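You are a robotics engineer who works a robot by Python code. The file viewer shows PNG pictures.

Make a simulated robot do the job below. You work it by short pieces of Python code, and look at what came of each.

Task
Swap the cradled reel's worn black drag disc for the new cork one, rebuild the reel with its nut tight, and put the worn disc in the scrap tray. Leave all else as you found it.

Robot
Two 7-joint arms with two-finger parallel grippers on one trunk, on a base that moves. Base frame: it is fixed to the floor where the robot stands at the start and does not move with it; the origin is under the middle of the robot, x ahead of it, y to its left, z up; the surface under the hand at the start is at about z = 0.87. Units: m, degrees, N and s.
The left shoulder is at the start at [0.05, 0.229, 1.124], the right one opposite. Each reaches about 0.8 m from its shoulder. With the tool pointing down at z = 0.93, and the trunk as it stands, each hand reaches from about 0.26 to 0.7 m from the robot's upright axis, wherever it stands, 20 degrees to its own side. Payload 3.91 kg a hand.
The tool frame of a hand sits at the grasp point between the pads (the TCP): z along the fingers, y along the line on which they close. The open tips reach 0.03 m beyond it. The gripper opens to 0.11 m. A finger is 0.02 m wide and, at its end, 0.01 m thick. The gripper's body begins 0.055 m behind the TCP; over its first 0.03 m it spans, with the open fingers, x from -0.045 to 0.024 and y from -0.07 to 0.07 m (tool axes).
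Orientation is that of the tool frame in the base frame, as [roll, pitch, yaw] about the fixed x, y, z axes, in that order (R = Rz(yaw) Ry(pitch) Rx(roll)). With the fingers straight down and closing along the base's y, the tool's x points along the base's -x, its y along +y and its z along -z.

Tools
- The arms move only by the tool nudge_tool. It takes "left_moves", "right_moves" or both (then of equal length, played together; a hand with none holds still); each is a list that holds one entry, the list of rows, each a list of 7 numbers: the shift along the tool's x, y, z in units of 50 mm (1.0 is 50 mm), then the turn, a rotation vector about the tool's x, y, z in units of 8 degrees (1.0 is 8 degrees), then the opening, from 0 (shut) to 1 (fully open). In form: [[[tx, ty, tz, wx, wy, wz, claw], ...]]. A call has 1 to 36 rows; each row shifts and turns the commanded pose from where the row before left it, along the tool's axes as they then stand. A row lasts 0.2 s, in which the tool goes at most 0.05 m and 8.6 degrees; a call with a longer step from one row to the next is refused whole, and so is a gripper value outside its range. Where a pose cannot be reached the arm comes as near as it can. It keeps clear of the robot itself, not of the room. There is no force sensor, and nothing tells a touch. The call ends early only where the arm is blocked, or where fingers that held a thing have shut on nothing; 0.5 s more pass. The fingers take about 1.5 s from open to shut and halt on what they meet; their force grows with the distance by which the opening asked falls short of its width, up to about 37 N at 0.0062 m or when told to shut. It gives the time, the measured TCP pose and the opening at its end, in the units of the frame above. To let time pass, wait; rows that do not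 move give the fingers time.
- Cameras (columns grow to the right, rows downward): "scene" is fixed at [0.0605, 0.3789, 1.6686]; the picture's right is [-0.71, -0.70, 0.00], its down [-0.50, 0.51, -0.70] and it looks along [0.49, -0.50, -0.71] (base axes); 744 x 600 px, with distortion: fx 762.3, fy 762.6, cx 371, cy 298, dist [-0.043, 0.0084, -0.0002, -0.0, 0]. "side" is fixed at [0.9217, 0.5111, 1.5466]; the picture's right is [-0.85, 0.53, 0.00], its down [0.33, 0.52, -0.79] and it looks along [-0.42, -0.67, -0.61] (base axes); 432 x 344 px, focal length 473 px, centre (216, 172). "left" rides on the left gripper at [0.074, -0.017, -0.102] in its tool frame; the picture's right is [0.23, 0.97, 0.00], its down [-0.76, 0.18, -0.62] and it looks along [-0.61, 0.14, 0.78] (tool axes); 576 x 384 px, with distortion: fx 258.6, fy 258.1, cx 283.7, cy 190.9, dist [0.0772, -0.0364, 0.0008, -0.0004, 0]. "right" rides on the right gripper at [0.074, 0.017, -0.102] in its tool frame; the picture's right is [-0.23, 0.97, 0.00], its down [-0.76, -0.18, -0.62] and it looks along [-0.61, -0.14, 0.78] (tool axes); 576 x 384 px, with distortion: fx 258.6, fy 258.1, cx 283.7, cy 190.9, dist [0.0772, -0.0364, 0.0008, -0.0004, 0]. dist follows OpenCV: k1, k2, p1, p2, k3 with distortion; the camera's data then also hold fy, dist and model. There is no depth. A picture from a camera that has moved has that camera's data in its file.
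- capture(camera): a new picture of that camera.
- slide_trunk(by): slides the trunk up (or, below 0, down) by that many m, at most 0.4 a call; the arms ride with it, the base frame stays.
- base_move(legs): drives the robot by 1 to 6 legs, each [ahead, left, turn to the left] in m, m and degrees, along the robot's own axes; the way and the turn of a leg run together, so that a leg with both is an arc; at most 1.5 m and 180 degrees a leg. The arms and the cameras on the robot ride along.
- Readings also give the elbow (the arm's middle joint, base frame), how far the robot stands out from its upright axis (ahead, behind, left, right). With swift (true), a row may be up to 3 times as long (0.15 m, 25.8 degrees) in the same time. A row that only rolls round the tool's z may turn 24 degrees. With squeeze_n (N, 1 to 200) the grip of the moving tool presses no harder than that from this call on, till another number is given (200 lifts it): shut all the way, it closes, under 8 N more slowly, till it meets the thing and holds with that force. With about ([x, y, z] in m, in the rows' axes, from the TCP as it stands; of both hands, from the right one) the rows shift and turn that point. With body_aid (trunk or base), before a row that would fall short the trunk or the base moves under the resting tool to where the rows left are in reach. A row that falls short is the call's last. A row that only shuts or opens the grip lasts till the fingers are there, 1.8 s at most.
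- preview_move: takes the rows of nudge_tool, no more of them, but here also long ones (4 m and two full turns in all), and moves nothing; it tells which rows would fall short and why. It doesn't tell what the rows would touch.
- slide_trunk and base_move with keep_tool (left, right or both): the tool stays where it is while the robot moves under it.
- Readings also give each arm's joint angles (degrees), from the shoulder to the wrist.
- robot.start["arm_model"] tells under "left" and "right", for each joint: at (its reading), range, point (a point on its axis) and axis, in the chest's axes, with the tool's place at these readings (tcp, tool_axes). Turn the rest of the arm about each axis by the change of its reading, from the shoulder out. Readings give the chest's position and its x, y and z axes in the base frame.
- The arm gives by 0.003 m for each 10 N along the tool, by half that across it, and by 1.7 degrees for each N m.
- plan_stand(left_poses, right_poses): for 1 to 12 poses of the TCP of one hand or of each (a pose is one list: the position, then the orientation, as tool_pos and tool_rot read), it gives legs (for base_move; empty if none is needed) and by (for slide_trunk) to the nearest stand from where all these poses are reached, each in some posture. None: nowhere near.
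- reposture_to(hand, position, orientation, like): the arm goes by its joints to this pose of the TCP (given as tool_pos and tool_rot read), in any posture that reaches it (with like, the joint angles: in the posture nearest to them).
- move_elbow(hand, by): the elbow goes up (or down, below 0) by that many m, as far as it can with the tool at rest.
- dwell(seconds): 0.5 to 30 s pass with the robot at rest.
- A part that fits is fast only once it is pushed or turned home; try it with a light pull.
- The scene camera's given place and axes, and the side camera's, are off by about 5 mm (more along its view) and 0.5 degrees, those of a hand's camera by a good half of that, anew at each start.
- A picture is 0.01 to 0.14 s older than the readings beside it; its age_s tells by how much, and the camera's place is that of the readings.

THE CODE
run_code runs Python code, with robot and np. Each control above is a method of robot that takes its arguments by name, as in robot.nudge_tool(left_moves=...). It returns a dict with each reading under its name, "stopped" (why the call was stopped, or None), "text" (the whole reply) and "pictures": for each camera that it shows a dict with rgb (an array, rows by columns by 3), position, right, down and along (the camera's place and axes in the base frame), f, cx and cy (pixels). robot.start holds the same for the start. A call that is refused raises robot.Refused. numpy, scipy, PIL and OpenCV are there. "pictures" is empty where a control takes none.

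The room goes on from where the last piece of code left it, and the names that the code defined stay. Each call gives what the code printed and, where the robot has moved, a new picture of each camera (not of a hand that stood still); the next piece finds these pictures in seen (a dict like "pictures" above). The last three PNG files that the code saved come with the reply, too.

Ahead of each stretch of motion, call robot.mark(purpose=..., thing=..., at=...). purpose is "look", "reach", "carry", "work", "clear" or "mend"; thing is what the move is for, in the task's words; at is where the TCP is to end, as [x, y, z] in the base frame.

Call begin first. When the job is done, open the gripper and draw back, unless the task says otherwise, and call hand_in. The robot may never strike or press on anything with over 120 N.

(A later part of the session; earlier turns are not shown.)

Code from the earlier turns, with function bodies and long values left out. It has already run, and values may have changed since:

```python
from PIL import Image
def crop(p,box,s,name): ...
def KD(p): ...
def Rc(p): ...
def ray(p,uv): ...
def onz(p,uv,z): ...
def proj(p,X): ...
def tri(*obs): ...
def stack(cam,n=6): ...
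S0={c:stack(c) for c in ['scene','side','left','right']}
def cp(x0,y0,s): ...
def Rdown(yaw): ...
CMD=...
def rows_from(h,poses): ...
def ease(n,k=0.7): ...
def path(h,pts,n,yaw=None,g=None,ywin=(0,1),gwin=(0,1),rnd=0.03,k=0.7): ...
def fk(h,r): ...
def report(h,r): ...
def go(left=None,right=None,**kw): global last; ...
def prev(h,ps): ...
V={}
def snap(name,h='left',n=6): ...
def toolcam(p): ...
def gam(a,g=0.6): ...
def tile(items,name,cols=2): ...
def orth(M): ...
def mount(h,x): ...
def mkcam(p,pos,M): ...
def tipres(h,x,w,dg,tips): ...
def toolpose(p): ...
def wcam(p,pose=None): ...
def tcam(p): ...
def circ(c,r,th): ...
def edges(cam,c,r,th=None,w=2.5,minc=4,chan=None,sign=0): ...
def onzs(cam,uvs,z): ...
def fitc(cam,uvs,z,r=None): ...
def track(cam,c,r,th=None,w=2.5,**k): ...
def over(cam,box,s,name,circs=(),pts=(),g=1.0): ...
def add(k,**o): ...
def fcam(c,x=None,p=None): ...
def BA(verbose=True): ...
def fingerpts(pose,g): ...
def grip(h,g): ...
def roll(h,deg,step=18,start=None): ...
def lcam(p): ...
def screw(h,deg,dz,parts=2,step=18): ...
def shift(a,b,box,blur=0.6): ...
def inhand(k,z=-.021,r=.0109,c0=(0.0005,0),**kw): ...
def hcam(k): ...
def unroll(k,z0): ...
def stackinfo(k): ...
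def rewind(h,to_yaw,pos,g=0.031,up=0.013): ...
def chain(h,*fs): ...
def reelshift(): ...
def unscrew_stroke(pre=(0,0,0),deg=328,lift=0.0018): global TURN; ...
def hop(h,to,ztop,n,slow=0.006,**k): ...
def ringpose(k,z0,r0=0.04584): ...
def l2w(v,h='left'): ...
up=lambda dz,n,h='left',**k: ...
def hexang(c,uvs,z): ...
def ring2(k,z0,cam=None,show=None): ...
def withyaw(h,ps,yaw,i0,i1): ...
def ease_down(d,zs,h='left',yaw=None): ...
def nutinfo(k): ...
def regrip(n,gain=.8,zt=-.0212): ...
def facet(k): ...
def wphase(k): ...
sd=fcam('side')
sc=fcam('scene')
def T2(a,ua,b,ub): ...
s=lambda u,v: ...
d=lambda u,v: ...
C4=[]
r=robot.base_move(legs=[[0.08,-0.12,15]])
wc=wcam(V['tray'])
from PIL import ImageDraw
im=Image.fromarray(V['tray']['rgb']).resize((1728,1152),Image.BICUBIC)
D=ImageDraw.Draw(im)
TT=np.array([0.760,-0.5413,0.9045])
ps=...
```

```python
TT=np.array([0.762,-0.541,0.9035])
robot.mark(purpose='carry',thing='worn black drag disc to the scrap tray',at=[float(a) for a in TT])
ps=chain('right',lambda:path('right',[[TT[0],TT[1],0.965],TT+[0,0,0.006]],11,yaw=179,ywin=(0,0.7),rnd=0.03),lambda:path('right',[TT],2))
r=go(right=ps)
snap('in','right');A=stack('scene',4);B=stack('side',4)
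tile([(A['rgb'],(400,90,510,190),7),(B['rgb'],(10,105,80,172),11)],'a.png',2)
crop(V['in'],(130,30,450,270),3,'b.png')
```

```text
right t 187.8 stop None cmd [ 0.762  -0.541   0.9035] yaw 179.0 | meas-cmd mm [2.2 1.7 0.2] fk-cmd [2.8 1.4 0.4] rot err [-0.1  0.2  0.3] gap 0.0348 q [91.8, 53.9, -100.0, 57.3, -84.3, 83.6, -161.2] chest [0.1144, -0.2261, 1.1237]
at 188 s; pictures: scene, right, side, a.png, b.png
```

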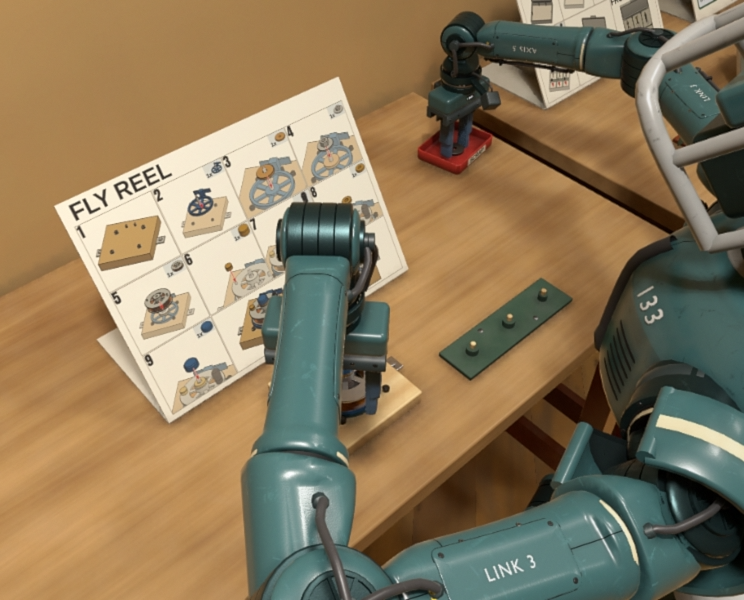

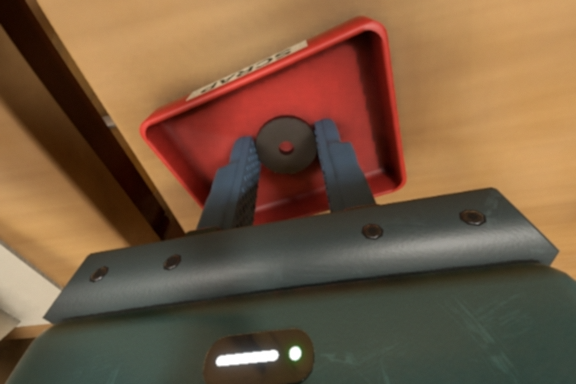

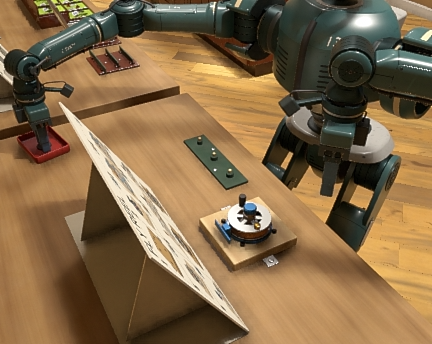

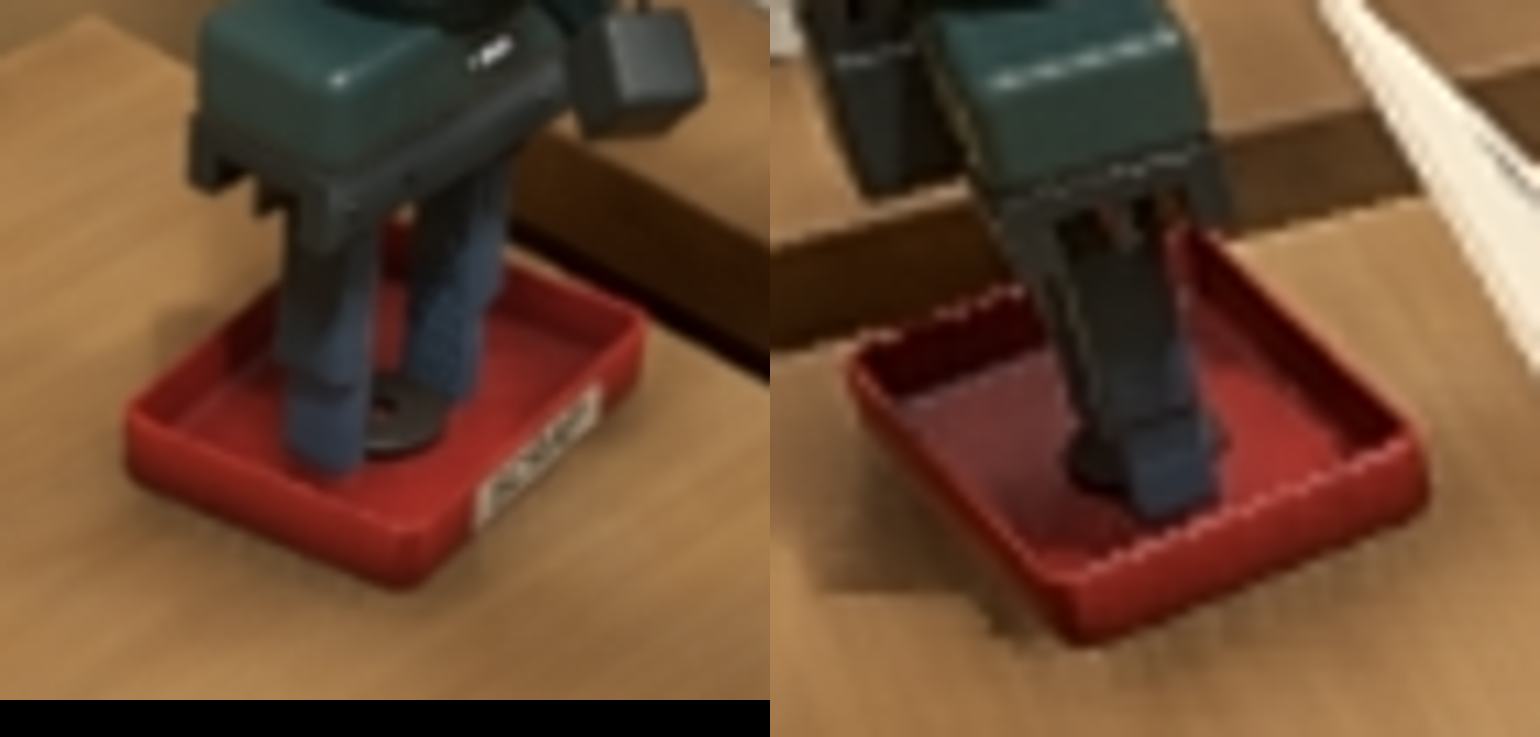

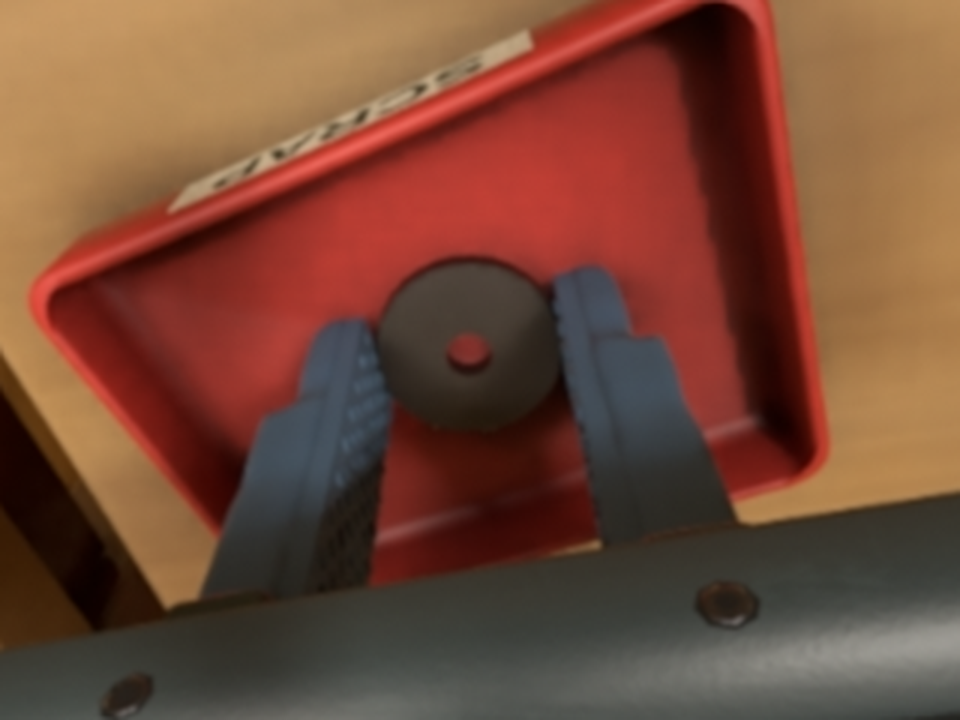

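```python
T=[0.60,-0.42,1.06]
robot.mark(purpose='clear',thing='worn black drag disc in the scrap tray',at=T)
p0=CMD['right']['p'].copy()
ps=chain('right',lambda:grip('right',0.047),
         lambda:path('right',[p0+[0,0,0.07],T],13,g=0.07,gwin=(0.3,0.9),rnd=0.035))
prev('right',ps)
r=go(right=ps)
A=stack('scene',8);B=stack('side',8)
tile([(A['rgb'],(400,90,510,190),7),(B['rgb'],(10,105,80,172),11),(S0['side']['rgb'],(205,185,290,260),9),(B['rgb'],(205,185,290,260),9)],'a.png',2)
tile([(S0['scene']['rgb'],(0,0,744,600),1.2),(A['rgb'],(0,0,744,600),1.2),(S0['side']['rgb'],(0,0,432,344),2.06),(B['rgb'],(0,0,432,344),2.06)],'b.png',2)
```

```text
every row is in reach
right t 191.3 stop None cmd [ 0.6  -0.42  1.06] yaw 179.0 | meas-cmd mm [2.2 2.9 0.2] fk-cmd [2.5 1.3 0.1] rot err [ 0.11  0.4  -0.1 ] gap 0.0706 q [113.0, 63.5, -95.5, 105.3, -75.7, 102.0, -121.0] chest [0.1143, -0.2261, 1.1248]
at 191 s; pictures: scene, right, side, a.png, b.png
```

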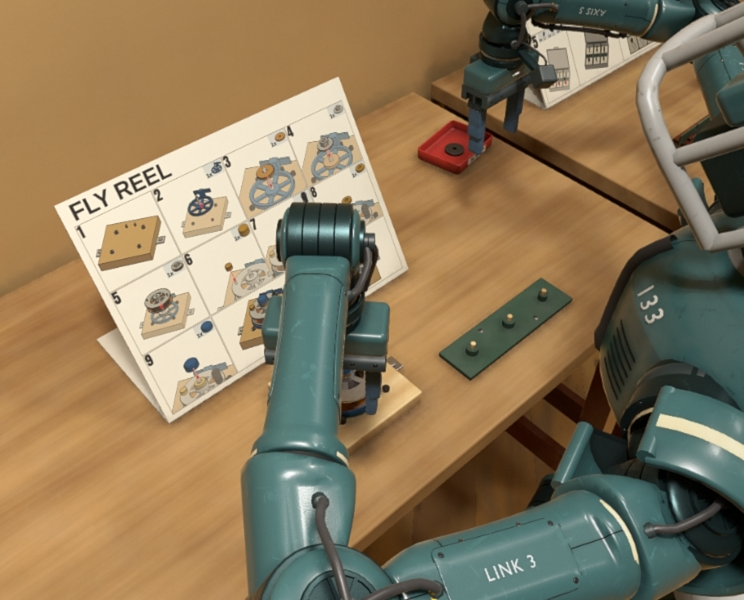

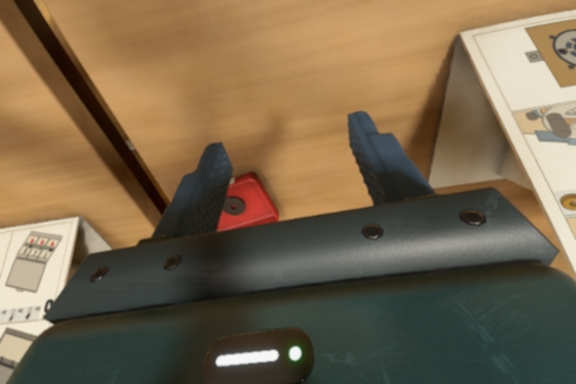

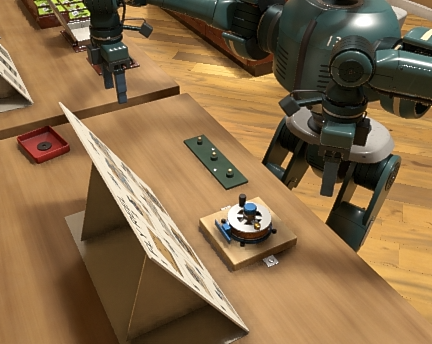

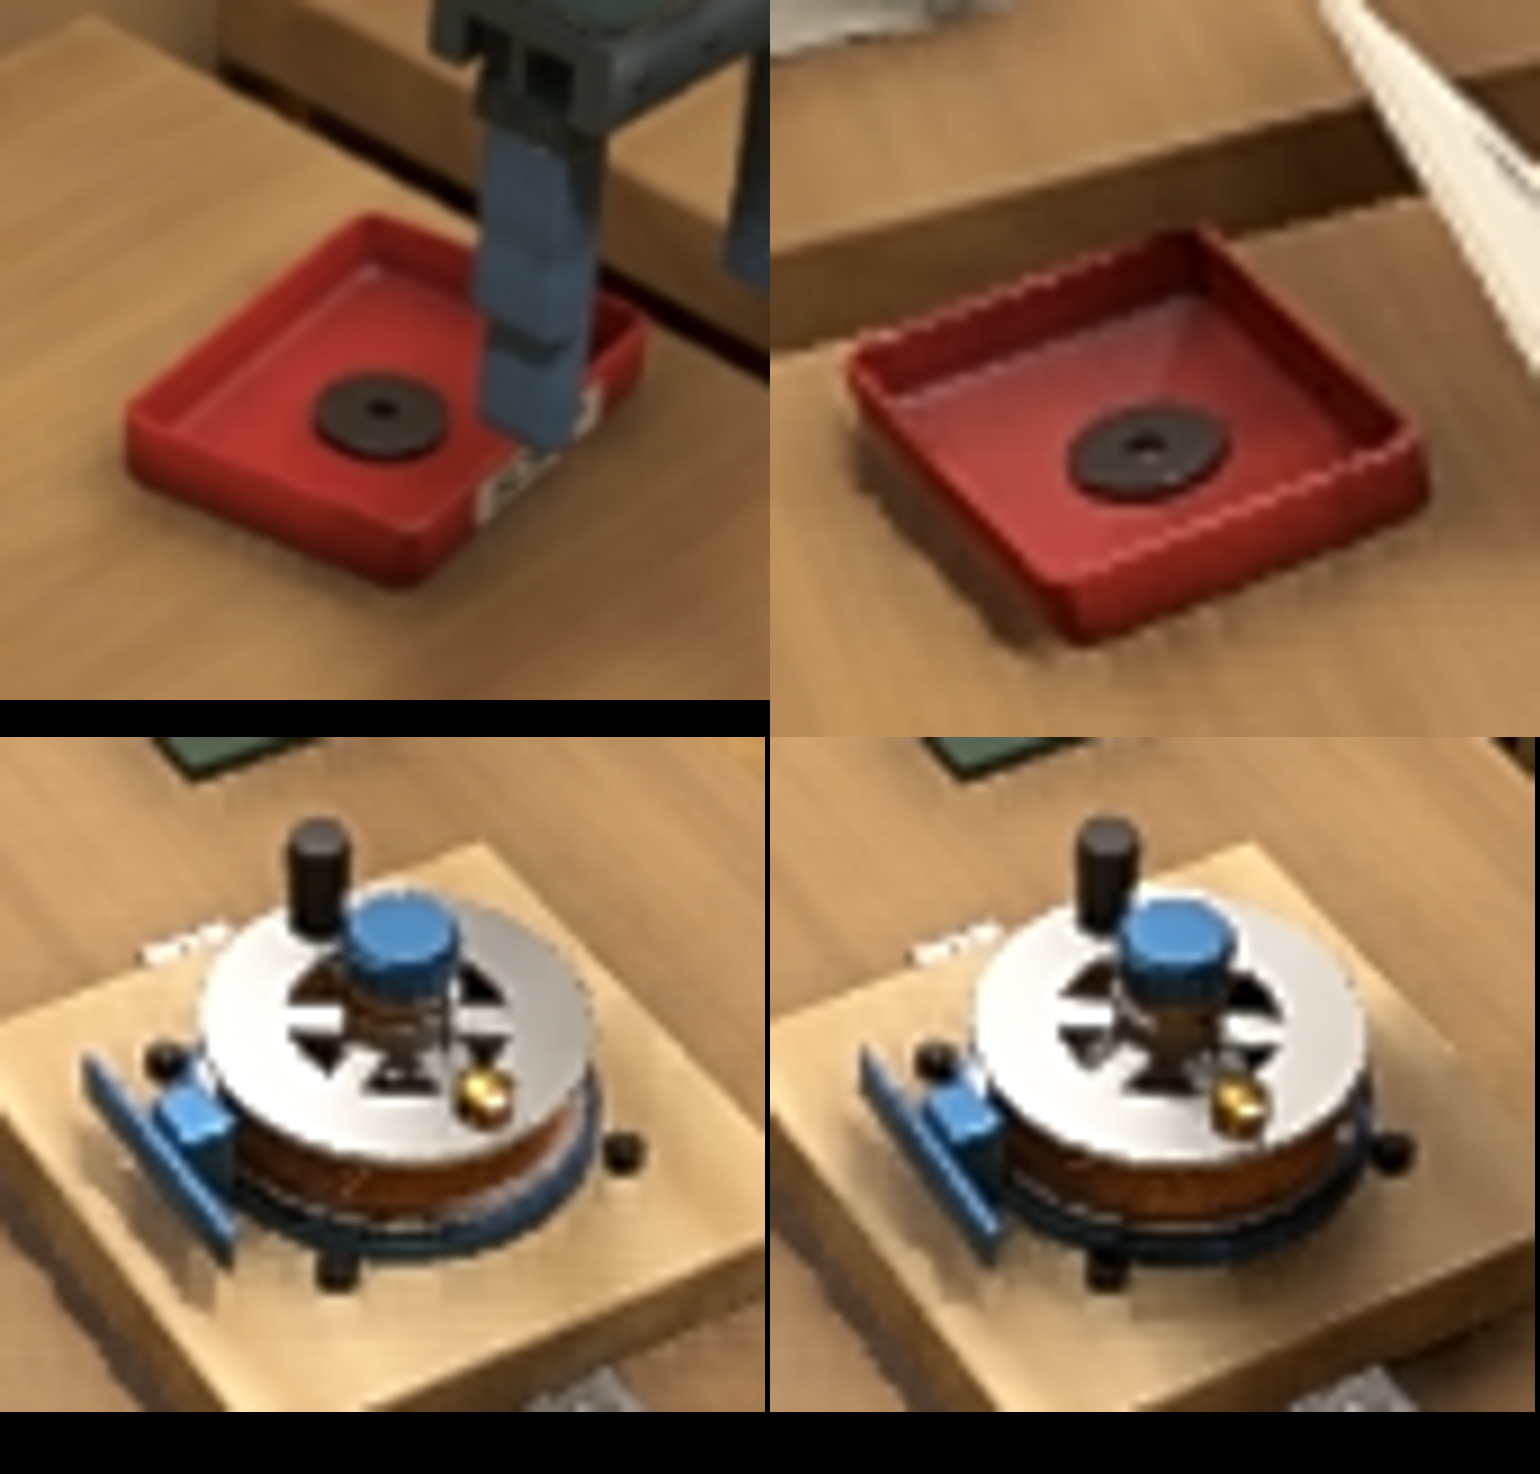

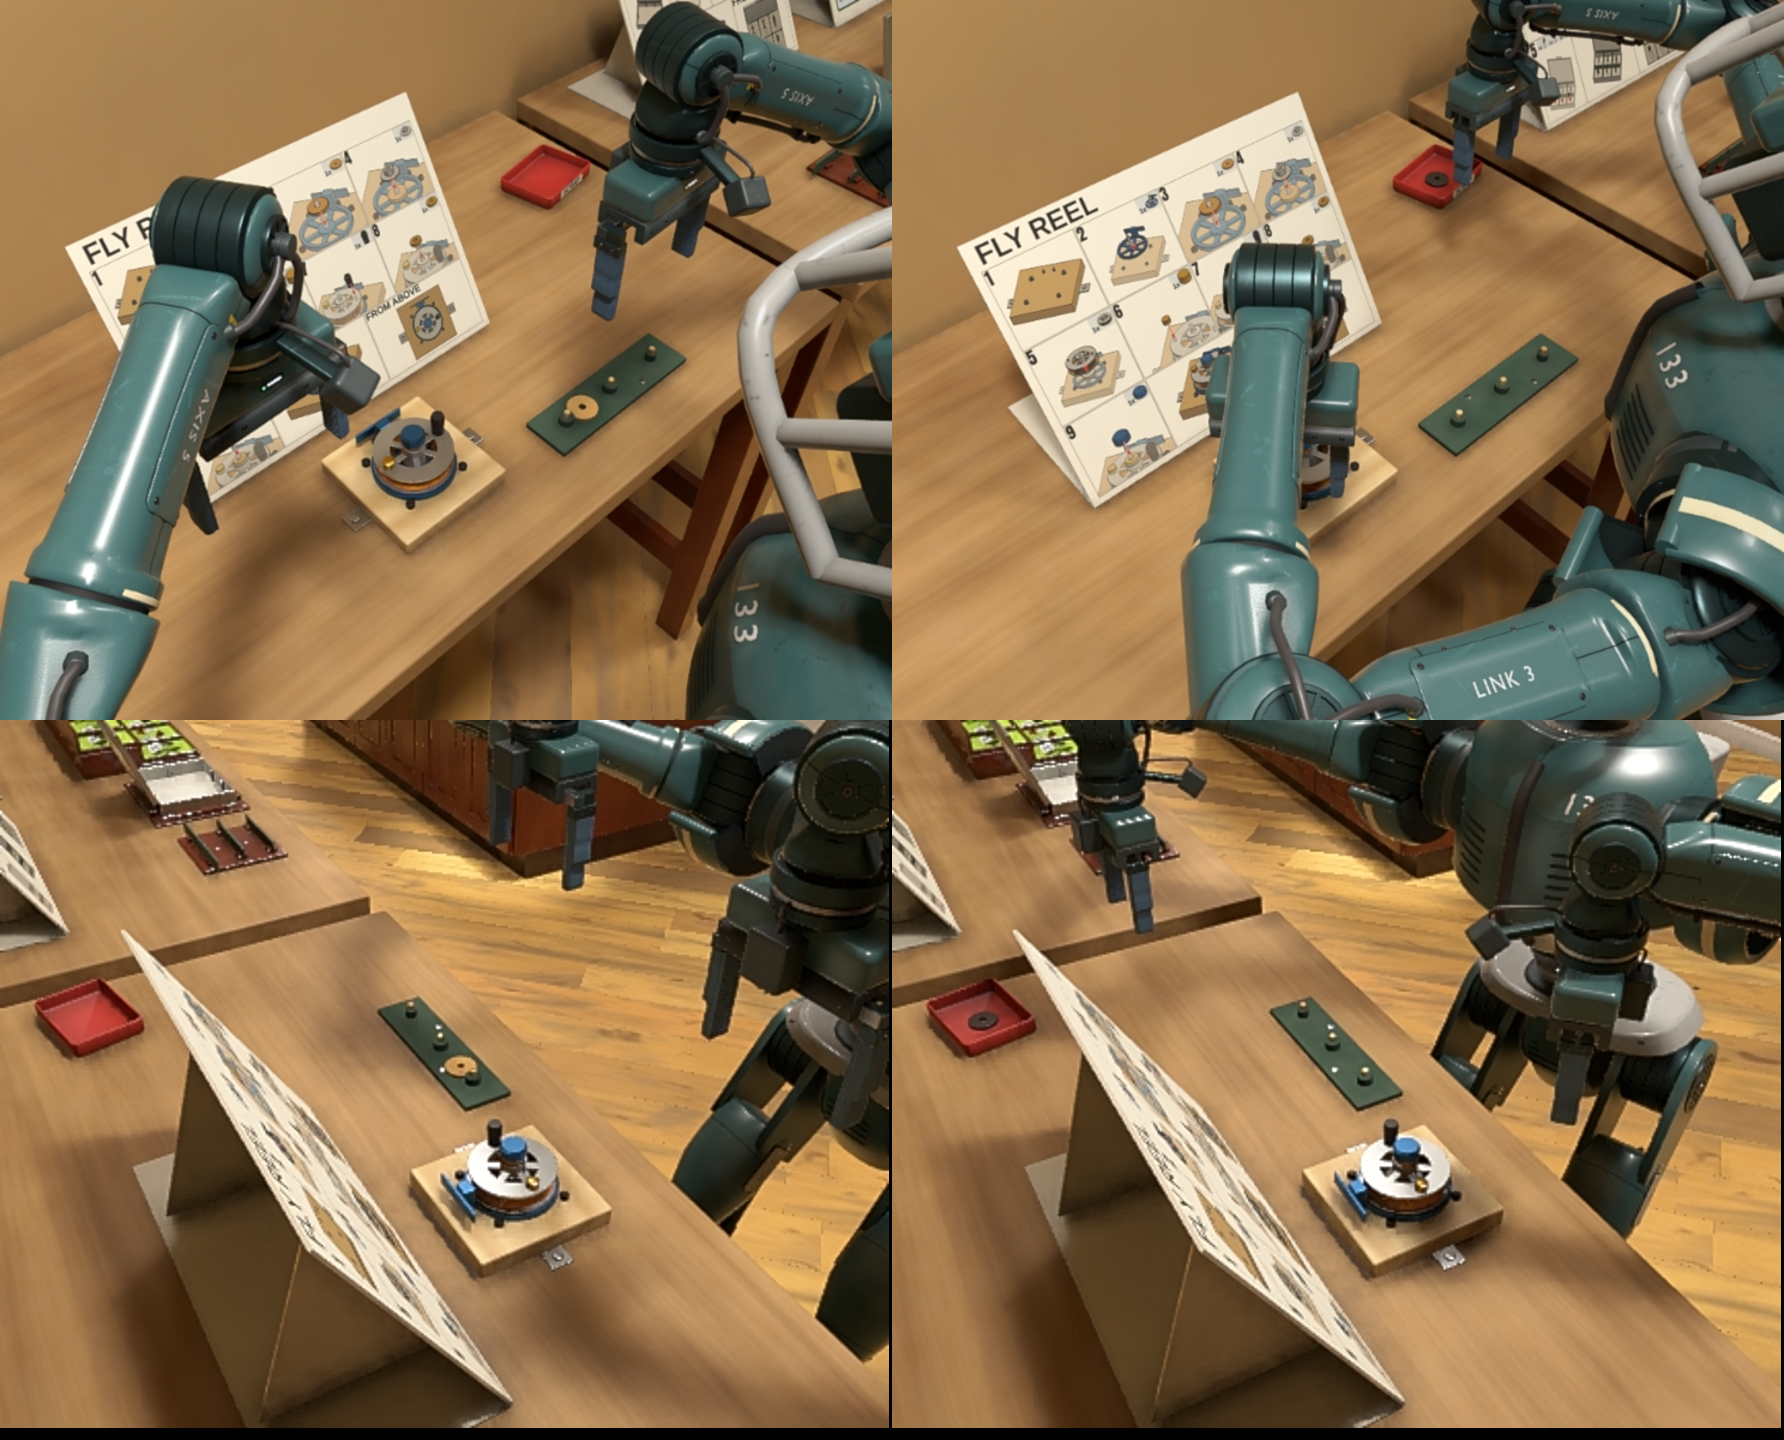

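Request:
hand_in()

```text
Handed in.
```

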